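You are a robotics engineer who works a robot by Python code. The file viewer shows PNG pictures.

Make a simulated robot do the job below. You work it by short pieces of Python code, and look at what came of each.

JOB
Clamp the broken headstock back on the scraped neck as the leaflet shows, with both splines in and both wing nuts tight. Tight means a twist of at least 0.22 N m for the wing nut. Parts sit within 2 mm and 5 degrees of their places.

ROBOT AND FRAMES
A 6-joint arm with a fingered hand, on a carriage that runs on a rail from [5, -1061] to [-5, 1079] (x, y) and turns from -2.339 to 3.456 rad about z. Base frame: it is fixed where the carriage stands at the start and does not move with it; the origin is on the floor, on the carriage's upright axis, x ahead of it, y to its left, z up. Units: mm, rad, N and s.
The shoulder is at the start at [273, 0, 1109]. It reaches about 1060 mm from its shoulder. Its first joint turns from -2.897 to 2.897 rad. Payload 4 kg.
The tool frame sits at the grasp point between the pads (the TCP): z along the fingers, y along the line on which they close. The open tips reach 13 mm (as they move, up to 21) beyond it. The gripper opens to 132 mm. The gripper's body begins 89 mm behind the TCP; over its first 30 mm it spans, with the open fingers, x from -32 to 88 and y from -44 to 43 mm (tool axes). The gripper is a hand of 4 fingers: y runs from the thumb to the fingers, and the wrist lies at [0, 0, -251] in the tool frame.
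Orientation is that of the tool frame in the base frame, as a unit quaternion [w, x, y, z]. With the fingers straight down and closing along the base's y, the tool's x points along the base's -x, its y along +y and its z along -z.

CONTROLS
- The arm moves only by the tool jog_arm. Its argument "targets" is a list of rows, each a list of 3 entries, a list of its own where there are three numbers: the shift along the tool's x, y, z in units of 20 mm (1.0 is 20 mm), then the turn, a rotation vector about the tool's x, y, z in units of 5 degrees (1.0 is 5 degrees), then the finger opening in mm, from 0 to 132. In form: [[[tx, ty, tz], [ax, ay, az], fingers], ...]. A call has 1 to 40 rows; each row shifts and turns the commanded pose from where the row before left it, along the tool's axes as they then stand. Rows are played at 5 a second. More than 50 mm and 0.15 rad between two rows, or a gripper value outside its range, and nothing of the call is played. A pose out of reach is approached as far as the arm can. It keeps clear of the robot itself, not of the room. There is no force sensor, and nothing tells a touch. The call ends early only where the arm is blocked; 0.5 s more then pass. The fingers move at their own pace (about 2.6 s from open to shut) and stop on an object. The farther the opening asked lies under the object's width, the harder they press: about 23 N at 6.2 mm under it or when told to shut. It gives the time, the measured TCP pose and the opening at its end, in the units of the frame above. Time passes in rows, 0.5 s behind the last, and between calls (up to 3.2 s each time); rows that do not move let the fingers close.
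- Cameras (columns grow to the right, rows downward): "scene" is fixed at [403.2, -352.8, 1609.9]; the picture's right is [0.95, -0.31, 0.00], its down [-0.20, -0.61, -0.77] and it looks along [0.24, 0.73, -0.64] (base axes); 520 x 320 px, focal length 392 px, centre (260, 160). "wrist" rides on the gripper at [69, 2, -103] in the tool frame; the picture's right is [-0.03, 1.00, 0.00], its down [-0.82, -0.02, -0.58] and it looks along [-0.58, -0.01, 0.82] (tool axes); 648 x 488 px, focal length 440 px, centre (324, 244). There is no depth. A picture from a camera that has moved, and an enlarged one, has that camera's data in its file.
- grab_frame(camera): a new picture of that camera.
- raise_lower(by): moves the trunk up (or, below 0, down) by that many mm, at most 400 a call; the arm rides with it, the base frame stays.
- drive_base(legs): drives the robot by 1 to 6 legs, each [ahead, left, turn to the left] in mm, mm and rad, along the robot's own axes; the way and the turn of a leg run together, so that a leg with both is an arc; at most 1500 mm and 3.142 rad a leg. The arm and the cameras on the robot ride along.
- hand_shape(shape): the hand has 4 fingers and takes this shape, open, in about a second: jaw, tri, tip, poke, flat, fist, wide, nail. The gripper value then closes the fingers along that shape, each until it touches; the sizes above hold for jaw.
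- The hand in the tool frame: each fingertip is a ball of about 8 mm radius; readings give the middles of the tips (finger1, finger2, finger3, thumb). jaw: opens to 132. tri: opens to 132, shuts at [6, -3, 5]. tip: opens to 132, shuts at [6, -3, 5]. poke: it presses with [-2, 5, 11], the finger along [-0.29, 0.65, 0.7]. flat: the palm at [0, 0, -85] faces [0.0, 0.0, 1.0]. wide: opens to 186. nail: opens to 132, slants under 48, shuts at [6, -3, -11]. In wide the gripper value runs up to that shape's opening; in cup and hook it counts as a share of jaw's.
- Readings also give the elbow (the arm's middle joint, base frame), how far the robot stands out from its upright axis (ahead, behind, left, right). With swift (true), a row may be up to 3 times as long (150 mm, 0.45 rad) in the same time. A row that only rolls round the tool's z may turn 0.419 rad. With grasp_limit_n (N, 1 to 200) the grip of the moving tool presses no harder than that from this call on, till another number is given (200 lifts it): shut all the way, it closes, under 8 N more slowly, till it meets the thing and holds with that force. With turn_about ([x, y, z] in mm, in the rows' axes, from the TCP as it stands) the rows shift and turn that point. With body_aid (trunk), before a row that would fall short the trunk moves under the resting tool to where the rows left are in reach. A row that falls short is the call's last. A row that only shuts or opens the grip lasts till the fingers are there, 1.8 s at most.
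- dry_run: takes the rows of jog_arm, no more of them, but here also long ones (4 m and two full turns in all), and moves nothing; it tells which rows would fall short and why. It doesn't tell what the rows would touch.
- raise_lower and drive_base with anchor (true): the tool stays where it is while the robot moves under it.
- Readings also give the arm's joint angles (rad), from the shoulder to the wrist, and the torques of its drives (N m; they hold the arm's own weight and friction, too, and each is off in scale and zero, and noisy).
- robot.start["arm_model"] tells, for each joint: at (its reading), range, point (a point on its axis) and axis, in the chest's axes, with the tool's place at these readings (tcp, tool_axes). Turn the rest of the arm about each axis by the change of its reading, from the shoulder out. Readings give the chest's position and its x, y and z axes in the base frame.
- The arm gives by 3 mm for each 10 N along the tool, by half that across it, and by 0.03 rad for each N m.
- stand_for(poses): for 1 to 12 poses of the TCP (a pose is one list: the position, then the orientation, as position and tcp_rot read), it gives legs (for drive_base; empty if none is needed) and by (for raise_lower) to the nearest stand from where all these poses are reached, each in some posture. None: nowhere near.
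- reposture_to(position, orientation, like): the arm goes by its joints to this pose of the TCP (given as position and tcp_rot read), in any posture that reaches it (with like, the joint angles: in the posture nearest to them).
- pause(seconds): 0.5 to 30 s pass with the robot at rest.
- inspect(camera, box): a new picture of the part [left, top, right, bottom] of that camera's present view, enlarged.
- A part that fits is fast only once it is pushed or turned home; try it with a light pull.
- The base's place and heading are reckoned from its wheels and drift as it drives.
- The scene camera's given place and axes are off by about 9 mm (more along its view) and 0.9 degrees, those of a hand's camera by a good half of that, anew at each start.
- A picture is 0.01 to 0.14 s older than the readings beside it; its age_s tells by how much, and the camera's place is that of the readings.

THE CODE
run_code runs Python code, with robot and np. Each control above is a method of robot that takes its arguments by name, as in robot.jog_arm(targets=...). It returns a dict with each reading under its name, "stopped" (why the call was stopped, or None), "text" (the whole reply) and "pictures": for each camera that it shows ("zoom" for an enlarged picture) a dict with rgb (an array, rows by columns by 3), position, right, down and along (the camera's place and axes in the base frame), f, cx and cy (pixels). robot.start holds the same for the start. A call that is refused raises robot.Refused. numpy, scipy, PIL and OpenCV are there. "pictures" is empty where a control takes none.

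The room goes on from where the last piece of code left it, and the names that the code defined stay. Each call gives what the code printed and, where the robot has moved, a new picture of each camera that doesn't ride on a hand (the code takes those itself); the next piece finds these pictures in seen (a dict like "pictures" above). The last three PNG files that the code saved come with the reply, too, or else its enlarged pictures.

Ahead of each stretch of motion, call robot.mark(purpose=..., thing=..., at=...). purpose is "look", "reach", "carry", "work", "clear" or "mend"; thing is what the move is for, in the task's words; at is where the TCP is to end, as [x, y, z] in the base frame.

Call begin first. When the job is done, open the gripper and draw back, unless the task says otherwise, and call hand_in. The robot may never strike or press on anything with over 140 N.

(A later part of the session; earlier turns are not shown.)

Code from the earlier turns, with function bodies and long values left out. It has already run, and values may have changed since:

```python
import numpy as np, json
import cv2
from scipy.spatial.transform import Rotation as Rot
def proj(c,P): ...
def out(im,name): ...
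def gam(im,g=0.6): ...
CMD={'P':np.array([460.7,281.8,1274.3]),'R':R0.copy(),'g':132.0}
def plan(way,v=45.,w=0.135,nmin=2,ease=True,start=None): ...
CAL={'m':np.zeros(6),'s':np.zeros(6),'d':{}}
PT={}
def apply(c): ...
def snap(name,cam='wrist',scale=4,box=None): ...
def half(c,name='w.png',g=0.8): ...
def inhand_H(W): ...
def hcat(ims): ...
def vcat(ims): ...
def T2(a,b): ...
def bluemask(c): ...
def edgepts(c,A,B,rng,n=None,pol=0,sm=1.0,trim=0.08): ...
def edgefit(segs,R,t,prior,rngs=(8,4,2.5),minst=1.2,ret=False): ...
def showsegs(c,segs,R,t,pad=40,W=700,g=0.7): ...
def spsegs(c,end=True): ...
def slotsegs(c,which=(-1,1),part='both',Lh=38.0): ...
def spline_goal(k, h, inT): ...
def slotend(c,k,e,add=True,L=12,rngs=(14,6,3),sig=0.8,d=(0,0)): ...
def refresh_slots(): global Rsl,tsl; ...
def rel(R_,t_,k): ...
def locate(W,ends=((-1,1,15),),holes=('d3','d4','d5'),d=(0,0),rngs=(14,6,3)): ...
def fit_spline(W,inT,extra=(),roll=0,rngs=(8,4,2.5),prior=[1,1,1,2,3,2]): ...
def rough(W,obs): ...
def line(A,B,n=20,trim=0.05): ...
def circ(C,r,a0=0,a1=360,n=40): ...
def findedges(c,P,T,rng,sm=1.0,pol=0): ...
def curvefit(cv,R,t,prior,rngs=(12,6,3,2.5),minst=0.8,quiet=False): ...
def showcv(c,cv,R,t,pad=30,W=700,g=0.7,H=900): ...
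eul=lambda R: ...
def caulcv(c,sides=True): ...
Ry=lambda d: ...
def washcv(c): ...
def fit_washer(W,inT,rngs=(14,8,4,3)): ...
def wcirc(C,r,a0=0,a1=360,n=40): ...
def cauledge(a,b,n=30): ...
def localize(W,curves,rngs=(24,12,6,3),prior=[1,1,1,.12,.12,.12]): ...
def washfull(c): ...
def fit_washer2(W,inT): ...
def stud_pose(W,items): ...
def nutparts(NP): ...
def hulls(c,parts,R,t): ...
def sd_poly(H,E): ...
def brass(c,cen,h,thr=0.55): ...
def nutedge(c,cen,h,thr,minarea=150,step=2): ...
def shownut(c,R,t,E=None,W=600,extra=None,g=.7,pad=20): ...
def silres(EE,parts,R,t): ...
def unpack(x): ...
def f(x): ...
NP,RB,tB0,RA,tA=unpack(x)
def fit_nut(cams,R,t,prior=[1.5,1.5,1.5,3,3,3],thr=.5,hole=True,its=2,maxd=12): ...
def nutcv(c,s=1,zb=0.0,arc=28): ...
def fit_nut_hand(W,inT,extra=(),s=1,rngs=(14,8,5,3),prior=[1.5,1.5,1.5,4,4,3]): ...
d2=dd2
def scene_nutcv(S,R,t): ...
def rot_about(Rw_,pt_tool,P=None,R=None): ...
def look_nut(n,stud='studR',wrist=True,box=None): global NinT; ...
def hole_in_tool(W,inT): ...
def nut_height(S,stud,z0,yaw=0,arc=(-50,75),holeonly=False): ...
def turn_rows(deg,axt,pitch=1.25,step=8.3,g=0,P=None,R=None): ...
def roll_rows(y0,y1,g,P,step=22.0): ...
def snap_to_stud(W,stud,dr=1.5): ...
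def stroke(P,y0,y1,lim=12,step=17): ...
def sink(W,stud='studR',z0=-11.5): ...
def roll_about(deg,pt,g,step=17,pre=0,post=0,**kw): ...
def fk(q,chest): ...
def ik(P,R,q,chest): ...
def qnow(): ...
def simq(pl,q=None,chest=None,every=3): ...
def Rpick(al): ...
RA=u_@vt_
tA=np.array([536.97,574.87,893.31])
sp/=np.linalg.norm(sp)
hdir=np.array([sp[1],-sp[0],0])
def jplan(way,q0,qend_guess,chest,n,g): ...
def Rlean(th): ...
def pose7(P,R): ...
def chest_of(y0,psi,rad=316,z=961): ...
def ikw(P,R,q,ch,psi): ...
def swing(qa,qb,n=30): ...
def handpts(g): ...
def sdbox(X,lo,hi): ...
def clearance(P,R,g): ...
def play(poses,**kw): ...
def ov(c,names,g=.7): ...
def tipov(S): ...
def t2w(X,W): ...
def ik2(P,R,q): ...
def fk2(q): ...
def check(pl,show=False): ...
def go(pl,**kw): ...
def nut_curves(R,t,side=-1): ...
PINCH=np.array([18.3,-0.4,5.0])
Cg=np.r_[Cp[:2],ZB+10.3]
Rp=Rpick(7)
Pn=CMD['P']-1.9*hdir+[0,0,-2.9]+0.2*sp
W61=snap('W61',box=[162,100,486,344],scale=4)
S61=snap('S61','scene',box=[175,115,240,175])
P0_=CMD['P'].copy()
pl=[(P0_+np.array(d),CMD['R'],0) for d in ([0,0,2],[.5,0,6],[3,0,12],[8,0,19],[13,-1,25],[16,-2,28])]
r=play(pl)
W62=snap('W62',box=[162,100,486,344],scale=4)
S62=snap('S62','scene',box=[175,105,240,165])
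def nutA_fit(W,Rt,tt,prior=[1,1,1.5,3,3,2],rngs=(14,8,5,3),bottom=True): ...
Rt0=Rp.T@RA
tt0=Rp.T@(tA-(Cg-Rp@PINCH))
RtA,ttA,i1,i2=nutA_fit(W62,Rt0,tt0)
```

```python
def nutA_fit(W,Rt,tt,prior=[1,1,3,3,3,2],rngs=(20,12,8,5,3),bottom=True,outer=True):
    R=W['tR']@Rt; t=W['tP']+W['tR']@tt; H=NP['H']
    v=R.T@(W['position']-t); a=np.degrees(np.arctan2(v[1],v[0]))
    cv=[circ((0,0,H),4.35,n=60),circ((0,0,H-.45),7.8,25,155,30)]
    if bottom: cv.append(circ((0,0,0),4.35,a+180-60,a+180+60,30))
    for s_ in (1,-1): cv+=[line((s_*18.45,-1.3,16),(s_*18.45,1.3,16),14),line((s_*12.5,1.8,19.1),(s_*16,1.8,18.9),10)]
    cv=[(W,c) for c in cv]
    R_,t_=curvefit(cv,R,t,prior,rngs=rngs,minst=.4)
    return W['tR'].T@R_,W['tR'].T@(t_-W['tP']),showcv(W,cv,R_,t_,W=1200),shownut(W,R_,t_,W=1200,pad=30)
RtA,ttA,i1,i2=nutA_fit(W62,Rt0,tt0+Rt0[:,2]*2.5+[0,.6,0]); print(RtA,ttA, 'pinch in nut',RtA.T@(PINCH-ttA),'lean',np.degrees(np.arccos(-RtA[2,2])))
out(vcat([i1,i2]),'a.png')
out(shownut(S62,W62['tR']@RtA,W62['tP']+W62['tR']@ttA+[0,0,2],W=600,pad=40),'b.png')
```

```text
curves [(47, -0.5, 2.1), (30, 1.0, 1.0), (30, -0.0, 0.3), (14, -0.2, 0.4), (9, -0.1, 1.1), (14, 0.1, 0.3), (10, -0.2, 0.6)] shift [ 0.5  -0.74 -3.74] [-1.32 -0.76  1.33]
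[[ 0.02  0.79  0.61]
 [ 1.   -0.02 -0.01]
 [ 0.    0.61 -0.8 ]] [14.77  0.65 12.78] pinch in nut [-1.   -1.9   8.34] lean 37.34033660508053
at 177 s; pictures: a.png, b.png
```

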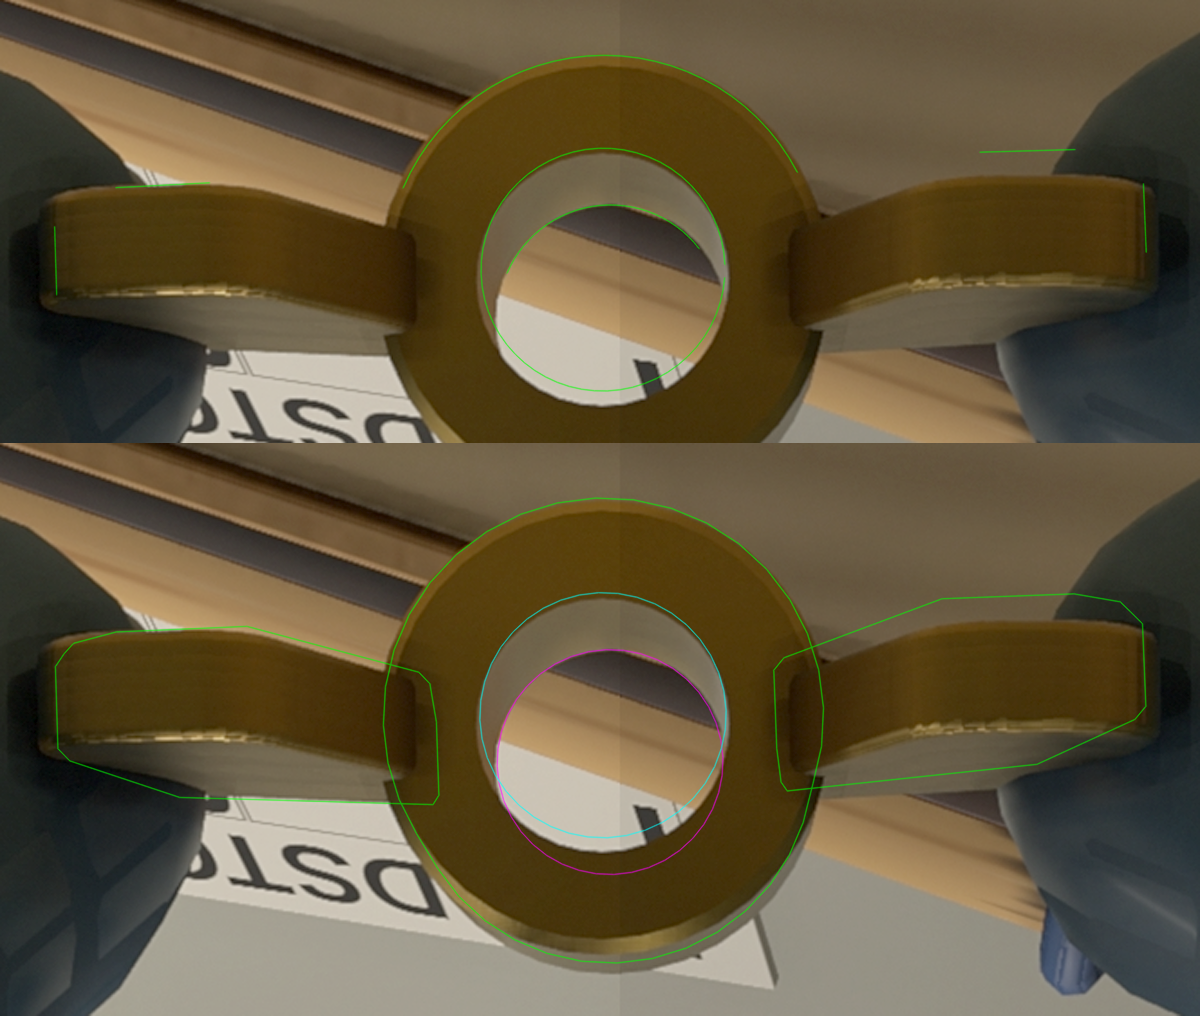

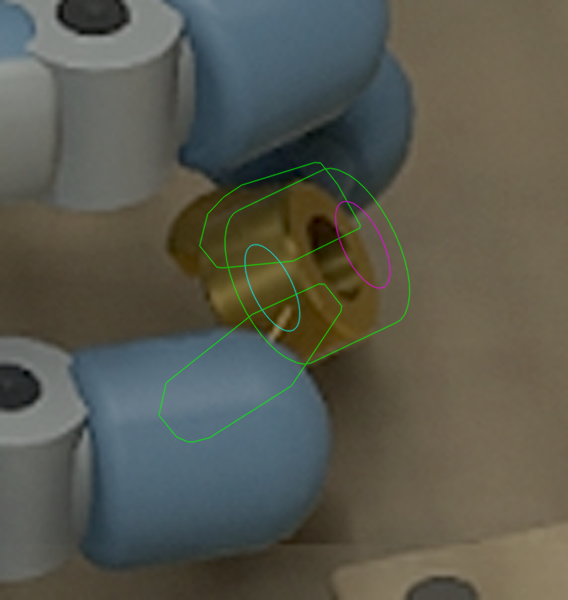

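```python
W=W62
def rayd(c,u,v): return c['along']+c['right']*(u-c['cx'])/c['f']+c['down']*(v-c['cy'])/c['f']
top=W['position']+rayd(W,638.5,324)*109.8; bot=W['position']+rayd(W,642.5,346.5)*119.9
ez=(top-bot)/np.linalg.norm(top-bot); ex=rayd(W,946,299)-rayd(W,326,304); ex-=ez*(ex@ez); ex/=np.linalg.norm(ex)
Rn=np.stack([ex,np.cross(ez,ex),ez],1)
RtA,ttA,i1,i2=nutA_fit(W,W['tR'].T@Rn,W['tR'].T@(top-ez*NP['H']-W['tP']),prior=[.3,.3,1,2,2,1],rngs=(5,3,2.5)); print(RtA,ttA, 'pinch in nut',RtA.T@(PINCH-ttA),'lean',np.degrees(np.arccos(-RtA[2,2])))
out(vcat([i1,i2]),'a.png')
out(shownut(S62,W62['tR']@RtA,W62['tP']+W62['tR']@ttA+[0,0,2],W=600,pad=40),'b.png')
```

```text
curves [(60, 0.4, 0.5), (30, 1.0, 1.0), (30, 0.0, 0.1), (14, -0.5, 0.5), (10, 0.1, 0.3), (14, 0.4, 0.5), (10, -0.0, 0.3)] shift [ 0.03  0.08 -0.36] [-0.01 -0.28 -0.13]
[[-0.    0.81  0.59]
 [ 1.    0.01 -0.01]
 [-0.02  0.59 -0.81]] [16.07  0.72 10.08] pinch in nut [-1.02 -1.2   5.43] lean 36.0818974603117
at 177 s; pictures: a.png, b.png
```

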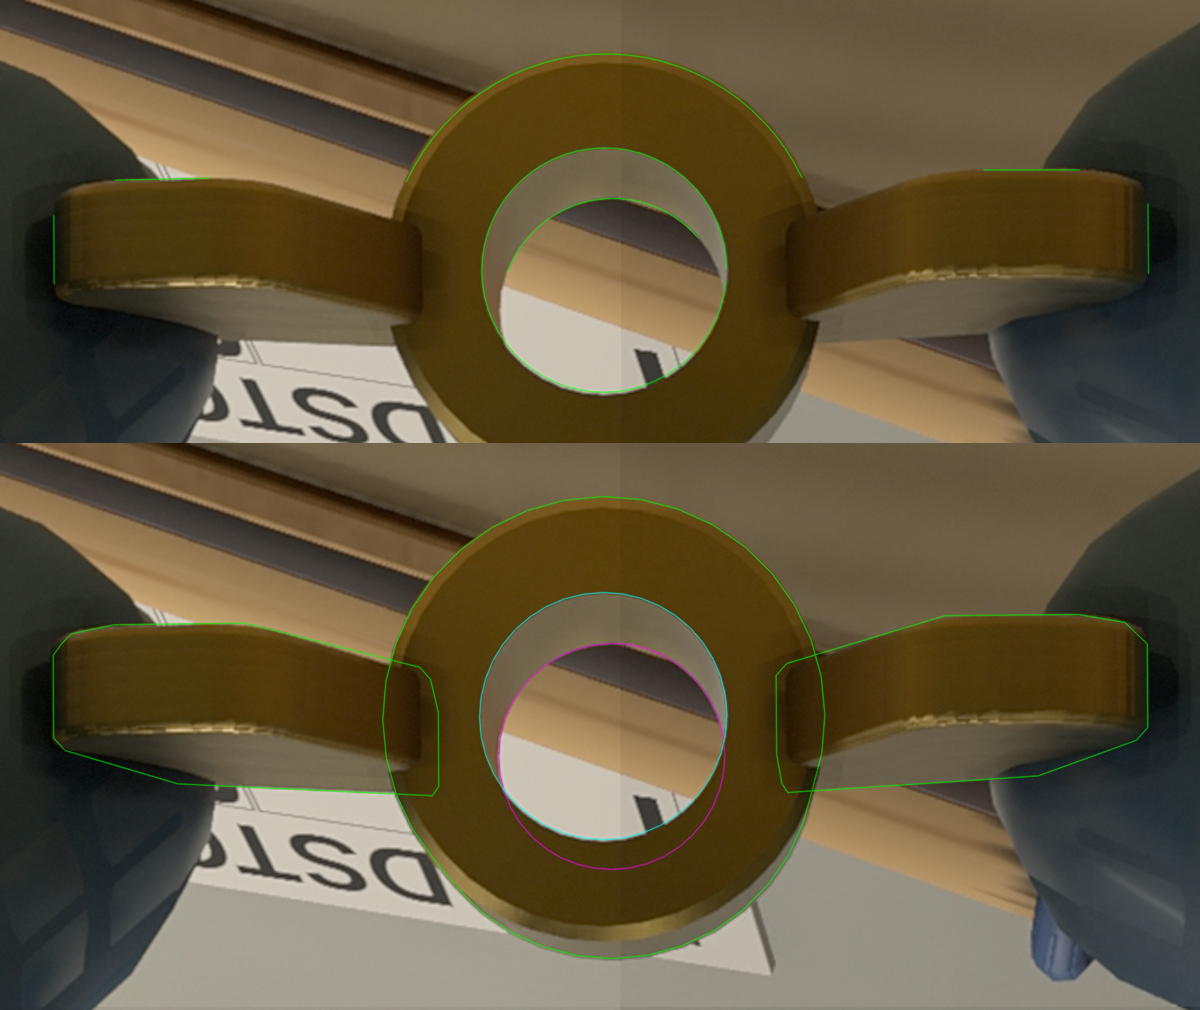

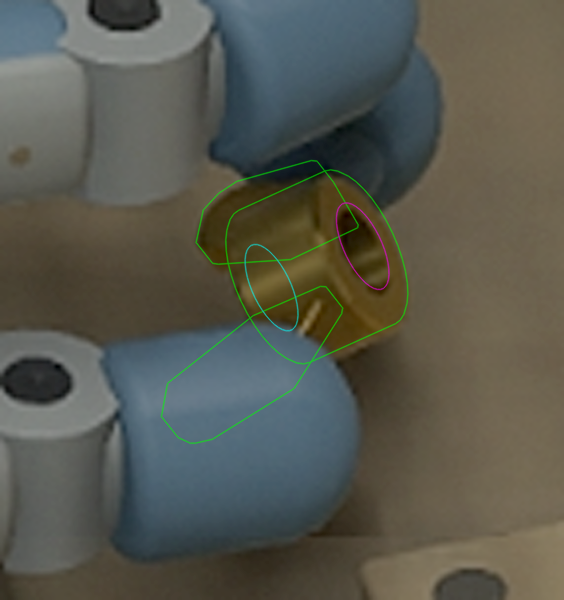

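```python
RN=np.array([[0,-1,0],[1,0,0],[0,0,1.]]).T
def place_pose(h,dxy=(0,0)):
    R=RN@RtA.T; return PT['studL']+[dxy[0],dxy[1],h]-R@ttA,R
Ph_,Rh_=place_pose(12); print(Ph_,Rh_)
qs=ik2(CMD['P'],CMD['R'],qnow()); qg=ik2(Ph_,Rh_,np.array([.95,-.1,2.4,.7,.3,.6])); print(qs,qg, ik2(*place_pose(-6),qg))
for s in np.linspace(0,1,11):
    p_,R_=fk2(qs+(qg-qs)*s); print(round(s,1),p_,R_[:,2],R_[:,0],clearance(p_,R_,20))
```

```text
[685.1  187.74 993.53] [[ 0.81  0.01  0.59]
 [ 0.   -1.    0.02]
 [ 0.59 -0.01 -0.81]]
[-0.77  0.61  2.34 -1.36  1.49  1.38] [ 0.96 -0.07  2.42  0.81  0.28  0.51] [ 0.96 -0.04  2.44  0.99  0.25  0.33]
0.0 [542.4  575.47 936.48] [ 0.93 -0.34 -0.12] [-0.11  0.04 -0.99] (18.9, 'tray')
0.1 [556.24 489.03 917.91] [ 0.73 -0.61 -0.3 ] [-0.25  0.16 -0.95] (-5.1, 'pegs')
0.2 [544.73 423.92 897.69] [ 0.45 -0.75 -0.48] [-0.31  0.37 -0.88] (-15.1, 'tray')
0.3 [523.29 386.38 879.28] [ 0.16 -0.74 -0.65] [-0.26  0.6  -0.75] (-29.0, 'table')
0.4 [507.6  373.93 866.26] [-0.08 -0.6  -0.8 ] [-0.1   0.8  -0.59] (-30.7, 'table')
0.5 [509.29 376.6  861.76] [-0.19 -0.36 -0.91] [ 0.14  0.91 -0.39] (-30.8, 'table')
0.6 [532.82 380.04 867.95] [-0.18 -0.11 -0.98] [ 0.41  0.89 -0.18] (-26.1, 'table')
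0.7 [574.48 369.79 885.66] [-0.04  0.09 -1.  ] [0.65 0.76 0.04] (-12.5, 'pegs')
0.8 [623.52 335.34 914.17] [ 0.17  0.19 -0.97] [0.81 0.54 0.25] (2.6, 'pegs')
0.9 [665.25 273.19 951.27] [ 0.4   0.16 -0.9 ] [0.86 0.27 0.44] (15.5, 'caul')
1.0 [685.1  187.74 993.54] [ 0.59  0.02 -0.81] [0.81 0.   0.59] (9.8, 'caul')
at 177 s; pictures: none, as the robot has not moved
```

```python
rv=Rot.from_matrix(Rh_@CMD['R'].T).as_rotvec(degrees=True); print(rv,np.linalg.norm(rv))
vias=[(0.14,(556,535,966)),(0.4,(595,430,1000)),(0.7,(645,300,1022)),(0.9,(676,215,1020)),(0.97,tuple(Ph_+[-1,3,13]))]
for mode in ('slerp','joint'):
    way=[]
    for s,p_ in vias:
        R_=Rot.from_rotvec(rv*min(1,s/.97),degrees=True).as_matrix()@CMD['R'] if mode=='slerp' else fk2(qs+(qg-qs)*min(1,s/.97))[1]
        way.append((p_,R_,0))
    way.append((Ph_,Rh_,0))
    pl=plan(way,v=[35,35,35,30,20,8],w=.14); check(pl,show=(mode=='slerp'))
    if mode=='slerp': plS=pl
    else: plJ=pl
```

```text
[145.36 -23.78 -85.42] 170.27549515512456
rows 25 qmin [-0.76 -0.19  2.33 -1.36  0.28  0.51] qmax [0.96 0.62 2.46 0.81 1.49 2.1 ] step [0.12 0.06 0.02 0.42 0.11 0.37] end [ 0.96 -0.07  2.42  0.81  0.28  0.51] clear (9.0, 'stud') at 24
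[543.84 570.94 940.72] [-0.76  0.6   2.34 -1.35  1.48  1.41] (21.8, 'tray')
[547.   561.32 948.94] [-0.74  0.56  2.34 -1.32  1.48  1.47] (29.2, 'tray')
[551.42 548.25 958.4 ] [-0.71  0.51  2.34 -1.29  1.46  1.55] (33.6, 'pegs')
[556.36 533.97 966.51] [-0.68  0.47  2.35 -1.26  1.44  1.62] (36.2, 'pegs')
[562.02 518.09 973.61] [-0.64  0.42  2.36 -1.24  1.41  1.7 ] (41.6, 'pegs')
[568.39 500.7  980.19] [-0.6   0.36  2.37 -1.22  1.38  1.77] (47.9, 'pegs')
[575.27 482.26 986.24] [-0.54  0.31  2.39 -1.21  1.34  1.84] (52.0, 'pegs')
[582.44 463.23 991.75] [-0.49  0.25  2.4  -1.2   1.3   1.9 ] (57.1, 'pegs')
[589.68 444.07 996.69] [-0.43  0.19  2.42 -1.19  1.25  1.95] (63.1, 'pegs')
[ 596.81  425.22 1001.09] [-0.36  0.13  2.43 -1.19  1.19  2.  ] (69.0, 'pegs')
[ 604.08  406.22 1005.53] [-0.28  0.07  2.44 -1.18  1.12  2.04] (75.7, 'pegs')
[ 611.55  386.89 1009.99] [-0.2   0.01  2.45 -1.17  1.05  2.07] (81.9, 'neck')
[ 619.15  367.36 1014.16] [-0.11 -0.04  2.46 -1.15  0.97  2.09] (75.4, 'neck')
[ 626.77  347.74 1017.73] [-0.01 -0.09  2.46 -1.13  0.88  2.1 ] (70.6, 'neck')
[ 634.33  328.16 1020.39] [ 0.1  -0.13  2.46 -1.09  0.79  2.1 ] (67.4, 'neck')
[ 641.72  308.73 1021.83] [ 0.22 -0.16  2.46 -1.04  0.68  2.08] (64.7, 'neck')
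[ 648.95  289.41 1021.98] [ 0.34 -0.18  2.45 -0.95  0.57  2.03] (61.3, 'neck')
[ 656.27  269.72 1021.8 ] [ 0.46 -0.19  2.44 -0.82  0.47  1.93] (59.3, 'neck')
[ 663.47  250.14 1021.41] [ 0.58 -0.19  2.43 -0.61  0.37  1.76] (51.9, 'caul')
[ 670.28  231.28 1020.8 ] [ 0.7  -0.18  2.42 -0.29  0.31  1.48] (42.6, 'caul')
[ 676.44  213.72 1019.87] [ 0.81 -0.16  2.4   0.12  0.29  1.13] (35.2, 'stud')
[ 682.57  195.37 1011.44] [ 0.92 -0.12  2.4   0.54  0.3   0.76] (23.8, 'stud')
[ 684.58  189.3  1002.49] [ 0.96 -0.09  2.4   0.74  0.3   0.59] (16.8, 'caul')
[685.04 187.93 996.42] [ 0.96 -0.08  2.41  0.79  0.29  0.54] (11.8, 'stud')
[685.1  187.74 993.53] [ 0.96 -0.07  2.42  0.81  0.28  0.51] (9.0, 'stud')
rows 29 qmin [-0.76 -0.1   1.96 -1.36  0.28  0.51] qmax [0.96 0.62 2.42 0.81 1.49 1.38] step [0.1  0.04 0.06 0.1  0.14 0.09] end [ 0.96 -0.07  2.42  0.81  0.28  0.51] clear (9.0, 'stud') at 28
at 177 s; pictures: none, as the robot has not moved
```

```python
robot.mark(purpose='carry',thing='second wing nut',at=[float(x) for x in Ph_])
r=go(plJ); print(r['fingertips'])
W63=snap('W63',box=[162,100,486,344],scale=4); S63=snap('S63','scene',box=[275,165,340,215])
W63f=snap('W63f',scale=2); half(W63f,'a.png',g=.7)
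half(W63,'b.png',g=.6)
out(cv2.resize(gam(S63['rgb'],.8),None,fx=2,fy=2,interpolation=cv2.INTER_CUBIC),'c.png')
```

```text
t=183.5 stop=None P=[683.9 189.  993.6] dP=[-1.2   1.26  0.07] dR=[-0.08 -0.04  0.17] w=16.9 q=[0.956, -0.072, 0.0, 2.417, 0.819, 0.279, 0.511]
[[18.1, 22.6, 5.1], [-18.4, 4.7, 5.4], [-17.9, -5.9, 4.9], [18.6, -21.4, 4.7]]
at 184 s; pictures: scene, a.png, b.png, c.png
```

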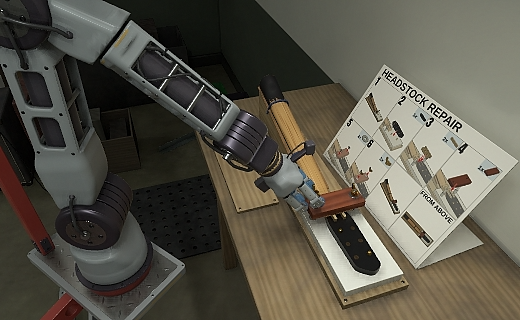

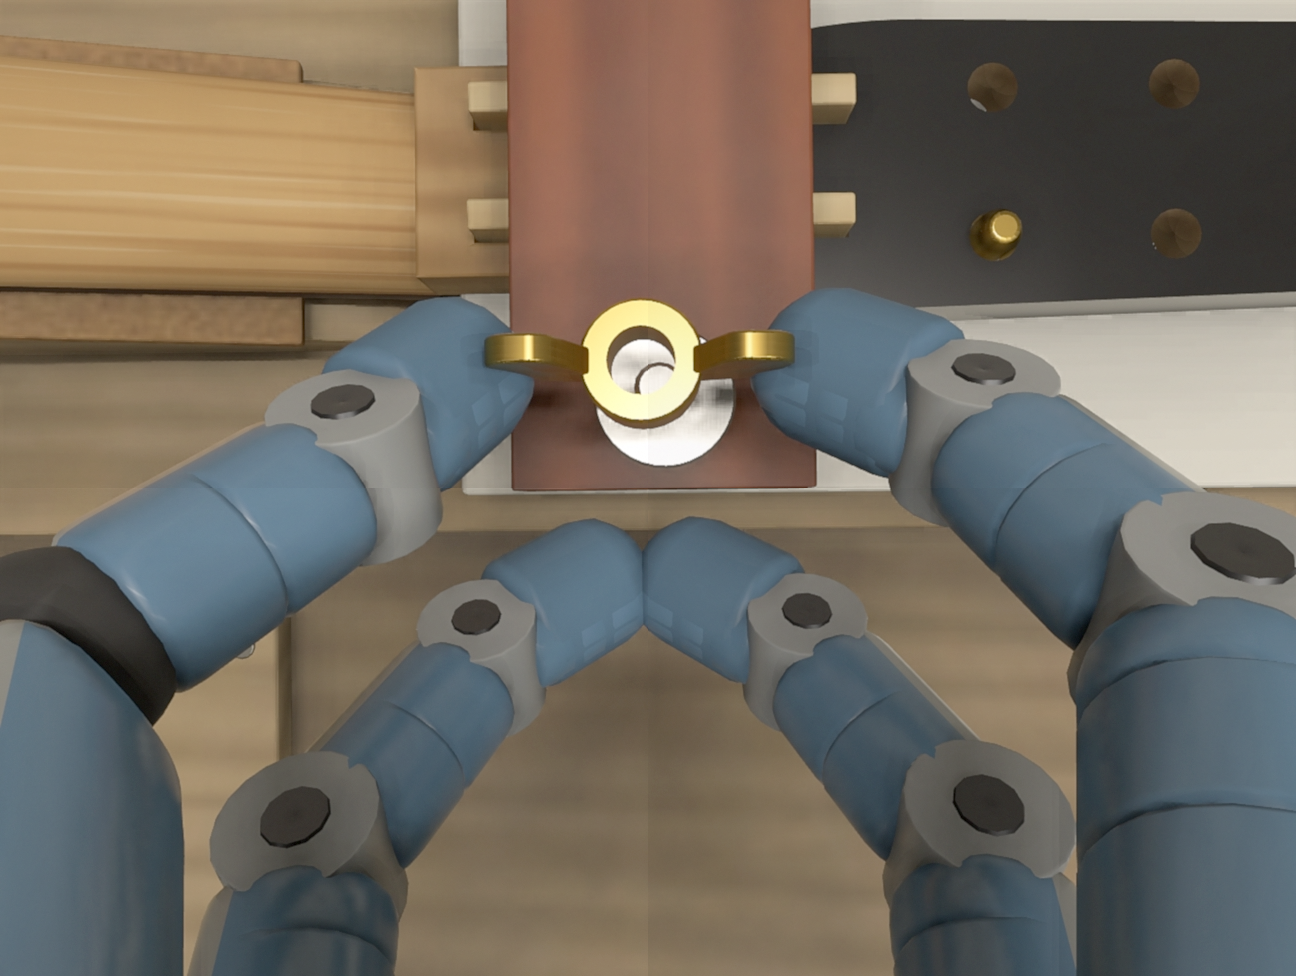

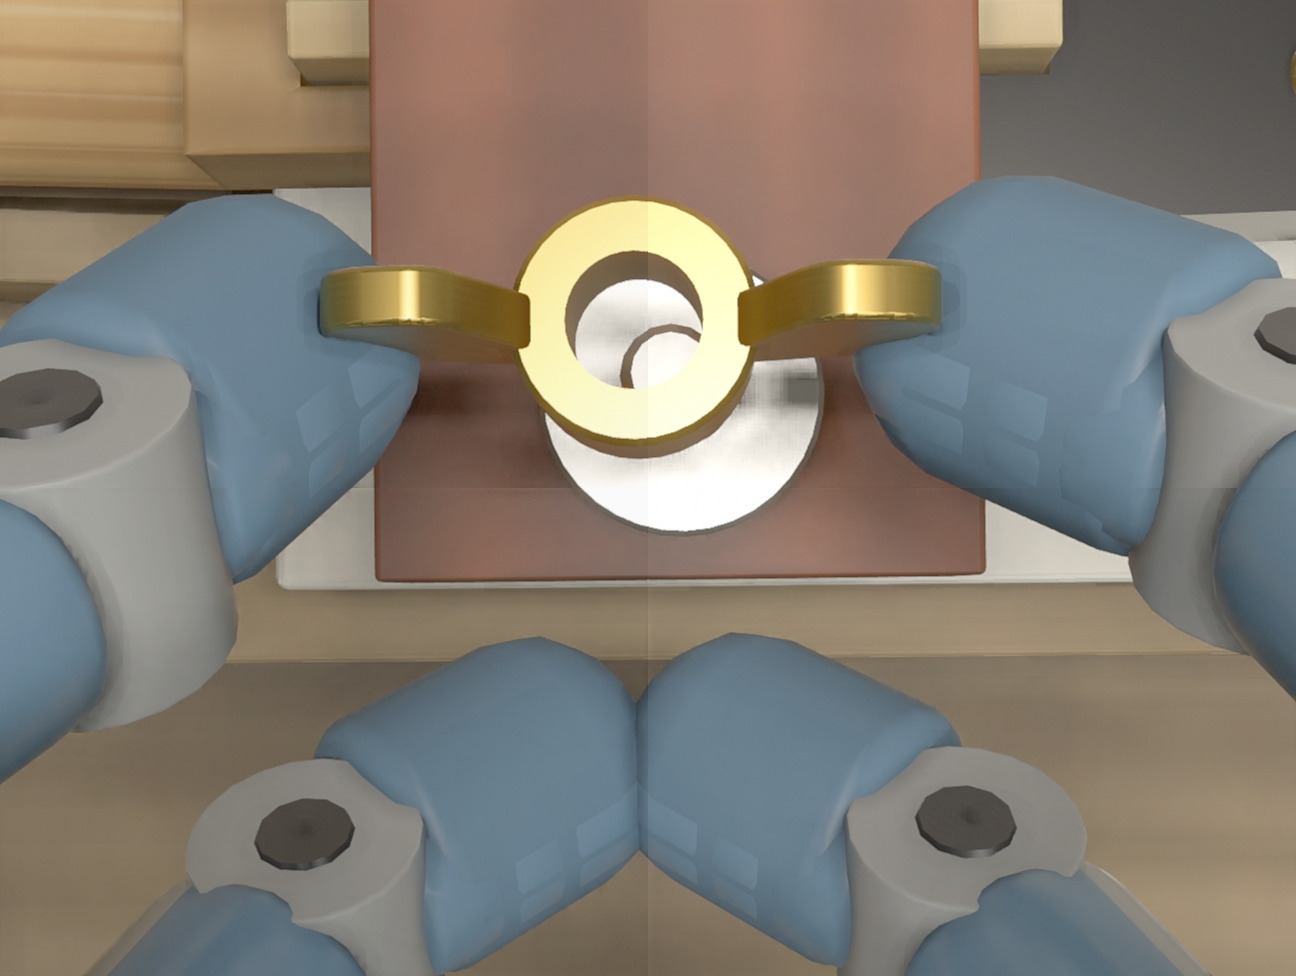

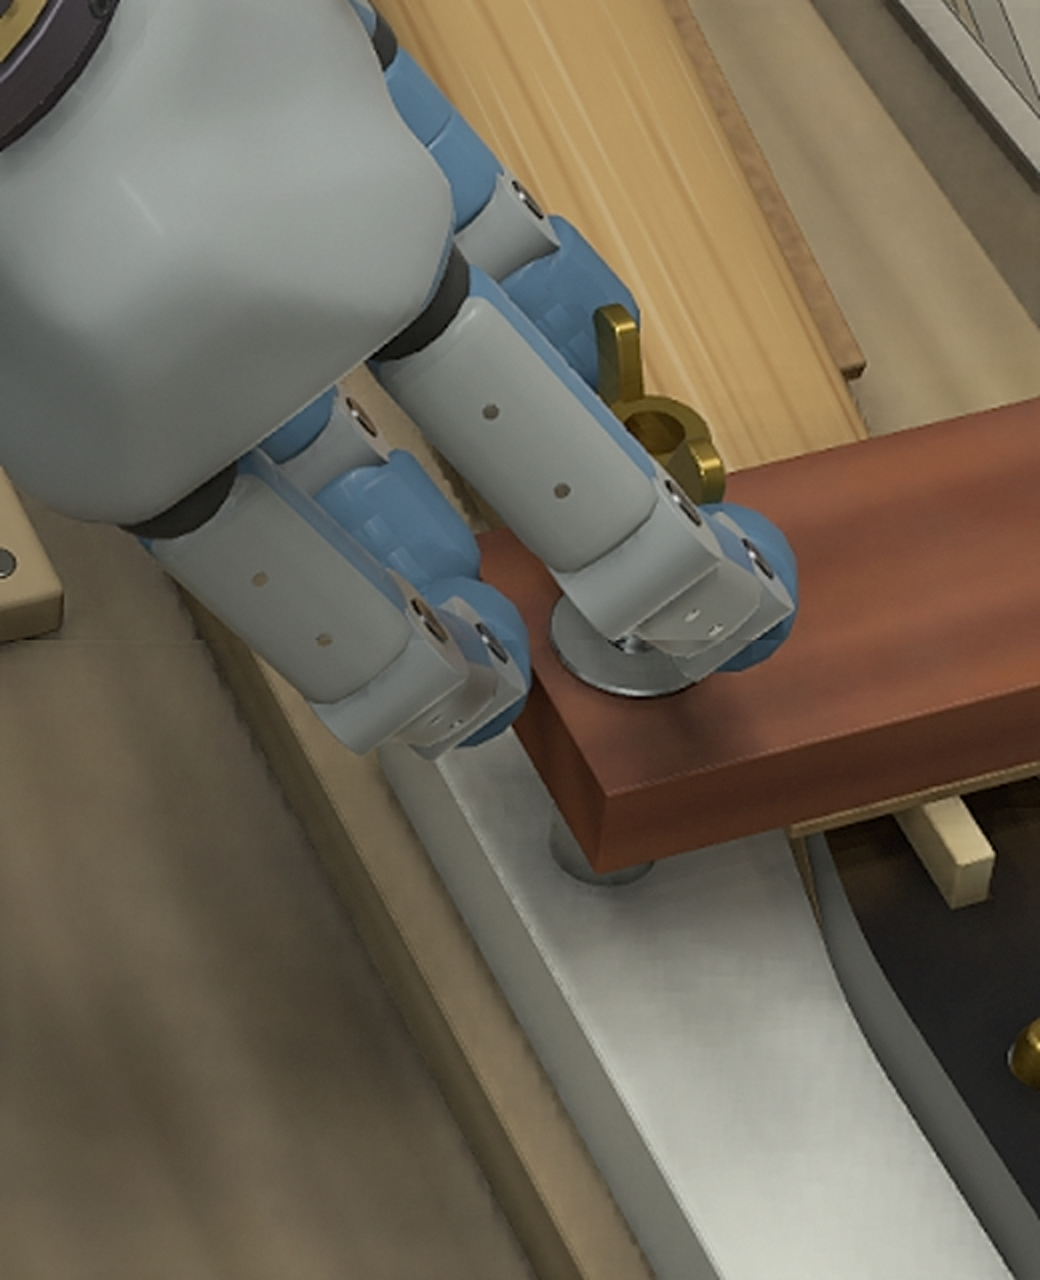

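```python
W=W63f
cvs=[circ(d2,5),circ(PT['d3'],5),circ(PT['d4'],5),circ(PT['pin1'],2.3)]
CAL['d']['W63f']=np.r_[0.5,1.0,1.5,0,0,0]; apply(W)
im=localize(W,cvs,rngs=(16,10,6,3),prior=[1.5,1.5,2,.15,.15,.15])
CAL['d']['W63']=CAL['d']['W63f'].copy(); apply(W63)
RtA,ttA,i1,i2=nutA_fit(W63,RtA,ttA+[.2,-.25,0],prior=[.5,.5,.5,2,2,1],rngs=(6,4,2.5)); print(RtA,ttA)
W=W63; Rn=W['tR']@RtA; tn=W['tP']+W['tR']@ttA
cv=[(W,circ((0,0,0),2.95,-15,85,24))]
_,ts=curvefit(cv,np.eye(3),PT['studL'],[1,1,.05,.01,.01,.01],rngs=(7,4,2.5)); i3=showcv(W,cv+[(W,circ((0,0,0),2.95))],np.eye(3),ts,W=500)
print('stud seen',ts,'map',PT['studL'],'nut bottom',tn,'axis',Rn[:,2],'offset',tn-ts)
out(vcat([im,hcat([i3,cv2.resize(i2,None,fx=.6,fy=.6)])]),'a.png')
```

```text
curves [(40, -0.0, 0.2), (40, -0.0, 0.2), (40, -0.2, 0.2), (40, 1.0, 1.1)] shift [0.29 1.2  3.06] [-0.09 -0.06 -0.21]
true-cmd [-0.02  1.23  0.34] [-0.11  0.01  0.36]
curves [(60, 0.5, 0.6), (28, -2.0, 2.0), (30, 0.0, 0.2), (0,), (7, 0.2, 0.2), (0,), (6, -0.3, 0.3)] shift [-0.04  0.28 -1.27] [ 0.5  -0.13  0.11]
[[ 0.    0.81  0.58]
 [ 1.    0.01 -0.02]
 [-0.02  0.58 -0.81]] [15.75  0.46 11.27]
curves [(24, -0.0, 0.2)] shift [-0.21 -0.39  0.  ] [-0. -0. -0.]
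stud seen [703.83 186.88 982.84] map [704.03 187.27 982.84] nut bottom [704.45 188.91 994.03] axis [-0.01  0.    1.  ] offset [ 0.62  2.03 11.19]
at 184 s; pictures: a.png
```

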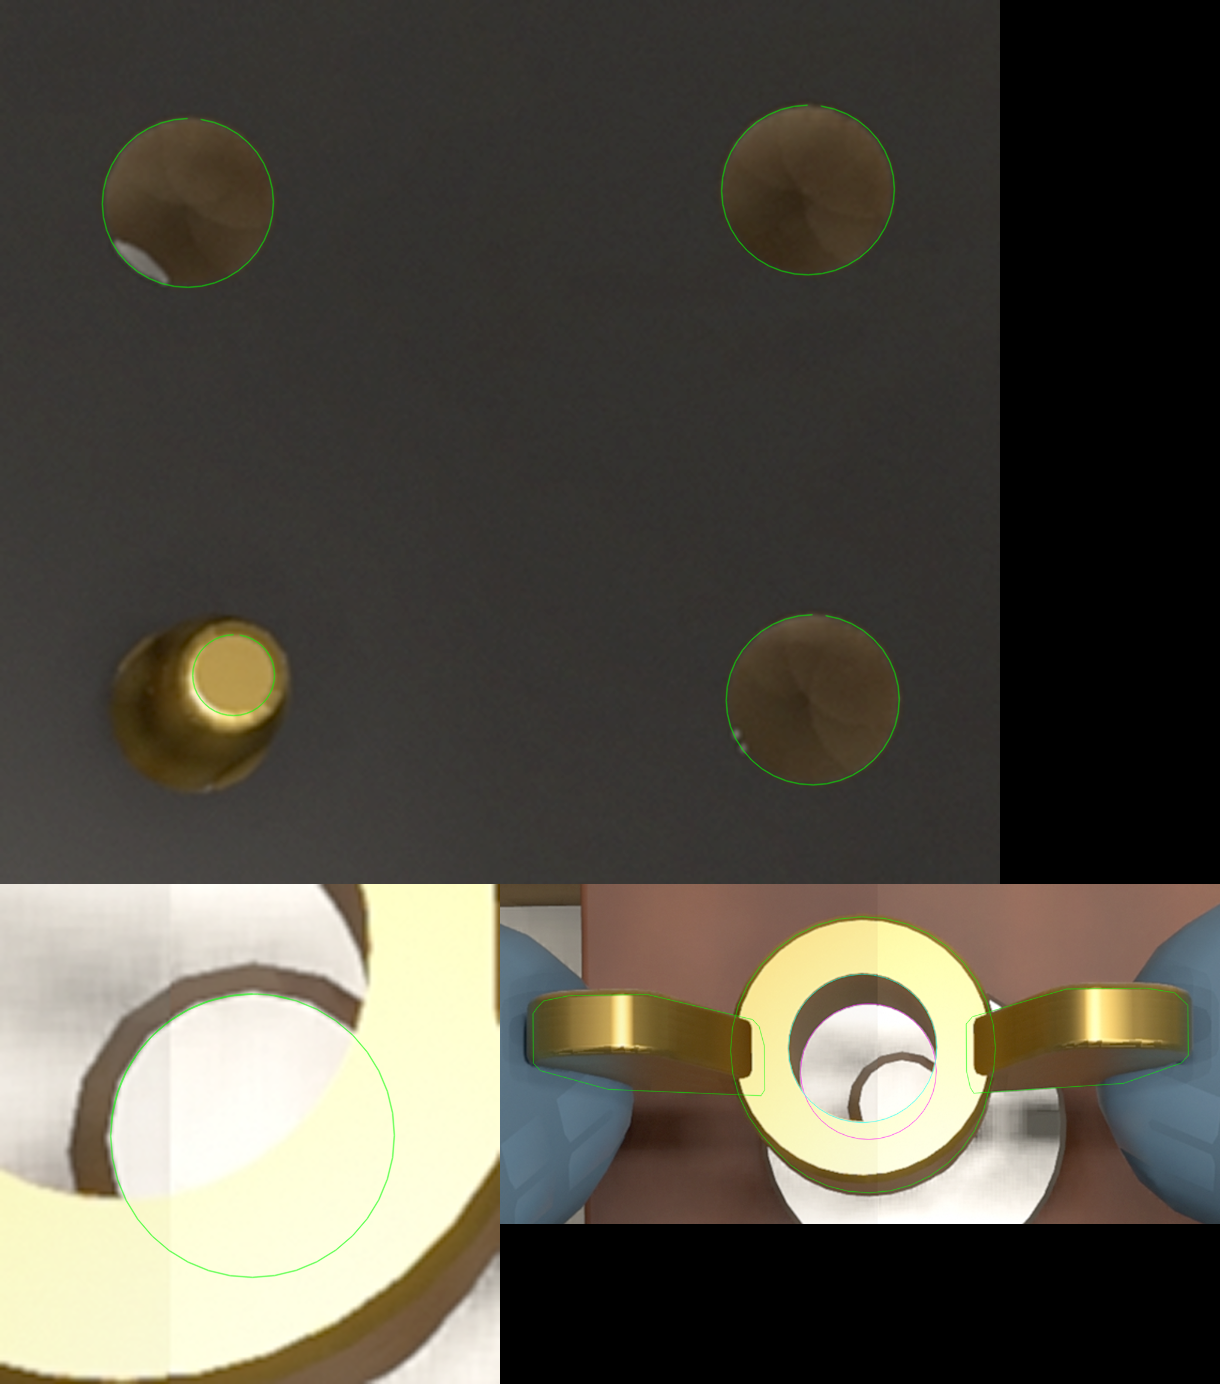

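```python
Pn=CMD['P']+[-.7,-2.1,-10.]
P0_=CMD['P'].copy()
pl=[(P0_+(Pn-P0_)*np.array(s),CMD['R'],0) for s in ([.4,.4,.3],[.8,.8,.7],[1,1,1])]
robot.mark(purpose='carry',thing='second wing nut',at=[float(x) for x in Pn])
r=go(pl)
def lookA(n,a0=0,a1=360,refit=True):
    global RtA,ttA
    Wf=snap('W%df'%n,scale=2); CAL['d'][Wf['name']]=np.r_[CMD['P']+biasL-Wf['TP'],0,0,0]; apply(Wf)
    localize(Wf,[circ(d2,5),circ(PT['d3'],5),circ(PT['d4'],5)] if proj(Wf,PT['d4'][None])[0][1]>40 else [circ(PT['d3'],5),circ(PT['pin1'],2.2)],rngs=(16,10,6,3),prior=[1.5,1.5,1.5,.15,.15,.15])
    W=snap('W%d'%n,box=[162,100,486,344],scale=4); CAL['d'][W['name']]=CAL['d'][Wf['name']].copy(); apply(W)
    Ra,ta,i1,i2=nutA_fit(W,RtA,ttA,prior=[.5,.5,.15,2,2,1],rngs=(6,4,2.5))
    if refit: RtA,ttA=Ra,ta
    Rn=W['tR']@Ra; tn=W['tP']+W['tR']@ta
    cv=[(W,circ((0,0,0),2.95,a0,a1,36))]
    _,ts=curvefit(cv,np.eye(3),PT['studL']+[-.2,-.4,0],[1,1,.05,.01,.01,.01],rngs=(7,4,2.5)); i3=showcv(W,cv+[(W,circ((0,0,0),2.95))],np.eye(3),ts,W=500)
    print('stud seen',ts,'nut bottom',tn,'axis',Rn[:,2],'offset',tn-ts,'in hand',ta)
    out(hcat([i3,cv2.resize(i2,None,fx=.7,fy=.7)]),'a.png'); half(W,'b.png',g=.9); return W,tn-ts
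biasL=W63['tP']-W63['cP']; ttA=ttA+RtA[:,2]*.8
W64,off=lookA(64,-70,130)
```

```text
t=184.4 stop=None P=[685.5 187.6 983.4] dP=[ 1.1   1.96 -0.13] dR=[ 0.03 -0.04  0.21] w=16.9 q=[0.965, -0.052, 0.0, 2.431, 0.915, 0.264, 0.405]
curves [(40, -0.0, 0.2), (40, -0.0, 0.0), (40, -0.0, 0.2)] shift [-0.12 -0.44 -0.28] [ 0.13  0.03 -0.18]
true-cmd [0.1  1.68 0.62] [-0.3  -0.07  0.35]
curves [(60, 0.0, 0.5), (17, -2.1, 2.1), (30, -0.3, 0.3), (0,), (7, 0.5, 0.5), (0,), (6, -1.3, 1.3)] shift [ 0.02 -0.09 -0.19] [-0.06 -0.01 -0.06]
curves [(36, 0.2, 0.2)] shift [-0.09  0.31  0.  ] [-0. -0.  0.]
stud seen [703.74 187.17 982.84] nut bottom [703.77 187.23 984.94] axis [-0.01  0.01  1.  ] offset [0.03 0.06 2.1 ] in hand [16.03  0.47 10.73]
at 184 s; pictures: scene, a.png, b.png
```

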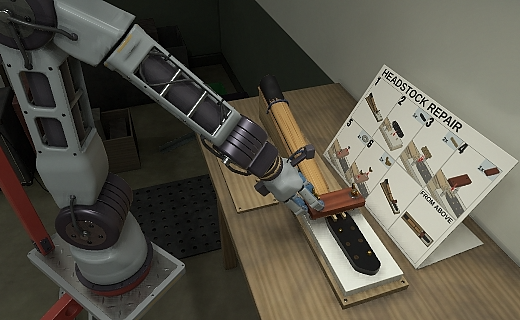

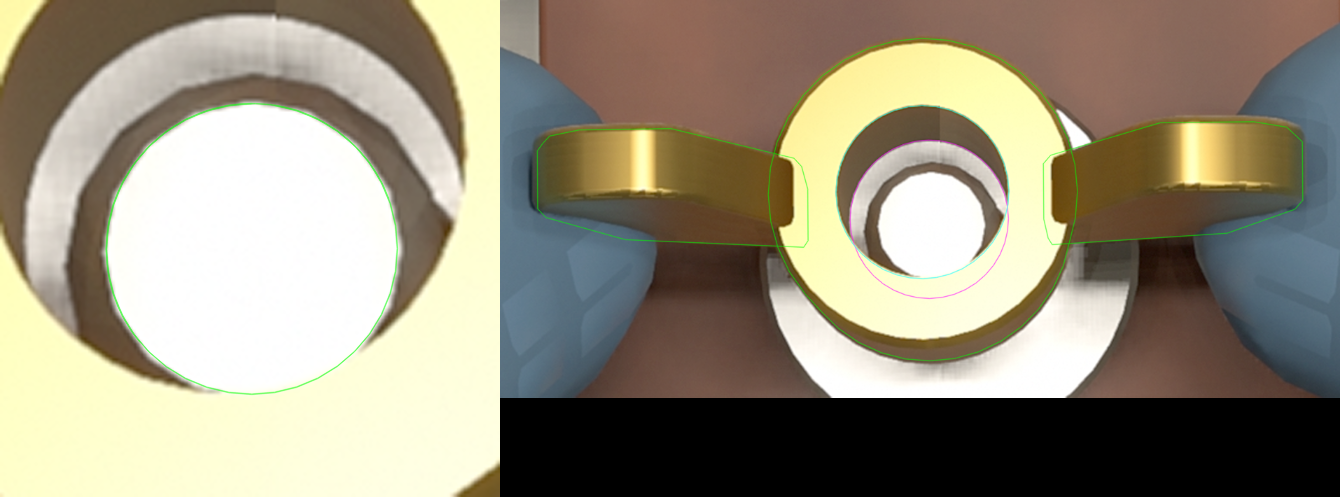

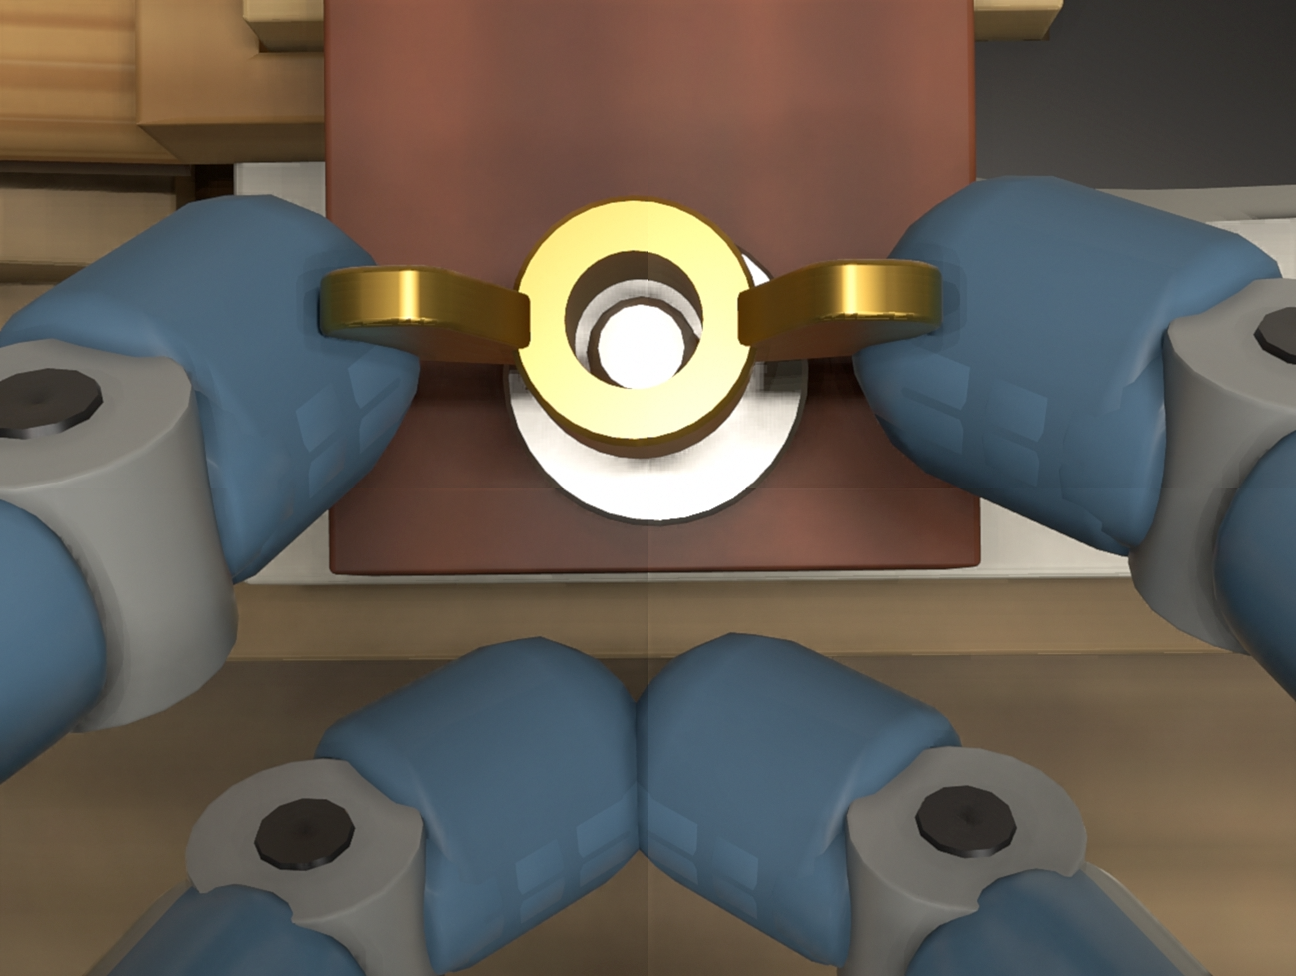

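```python
P0_=CMD['P'].copy()
pl=[(P0_+[0,0,-d],CMD['R'],0) for d in (2,4.5,7,9.3,10.8)]
robot.mark(purpose='carry',thing='second wing nut',at=[float(x) for x in pl[-1][0]])
r=go(pl); print(r['fingertips'],r['joint torques'])
W65,off=lookA(65)
```

```text
t=185.7 stop=None P=[685.2 187.  972.8] dP=[0.8  1.36 0.07] dR=[ 0.03 -0.04  0.21] w=16.9 q=[0.965, -0.031, 0.0, 2.447, 1.028, 0.243, 0.288]
[[18.1, 22.6, 5.1], [-18.4, 4.7, 5.4], [-17.9, -5.9, 4.9], [18.6, -21.4, 4.7]] [-0.43, -9.54, -0.65, -7.21, 0.2, -0.21, 0.02]
curves [(40, -0.2, 0.2), (40, 0.1, 0.2)] shift [-0.34  0.25 -0.07] [ 0.04  0.05 -0.13]
true-cmd [0.31 0.99 0.41] [-0.15  0.03  0.34]
curves [(60, -0.1, 0.2), (30, 1.1, 1.1), (27, -0.5, 0.7), (0,), (8, -0.0, 0.2), (0,), (5, -0.1, 0.1)] shift [0.17 0.22 0.16] [ 0.9  -0.98 -0.12]
curves [(36, 0.3, 0.3)] shift [ 0.06 -0.14  0.01] [ 0. -0.  0.]
stud seen [703.9  186.72 982.85] nut bottom [704.21 186.36 974.06] axis [-0.02  0.02  1.  ] offset [ 0.31 -0.36 -8.79] in hand [16.3   0.64 10.72]
at 186 s; pictures: scene, a.png, b.png
```

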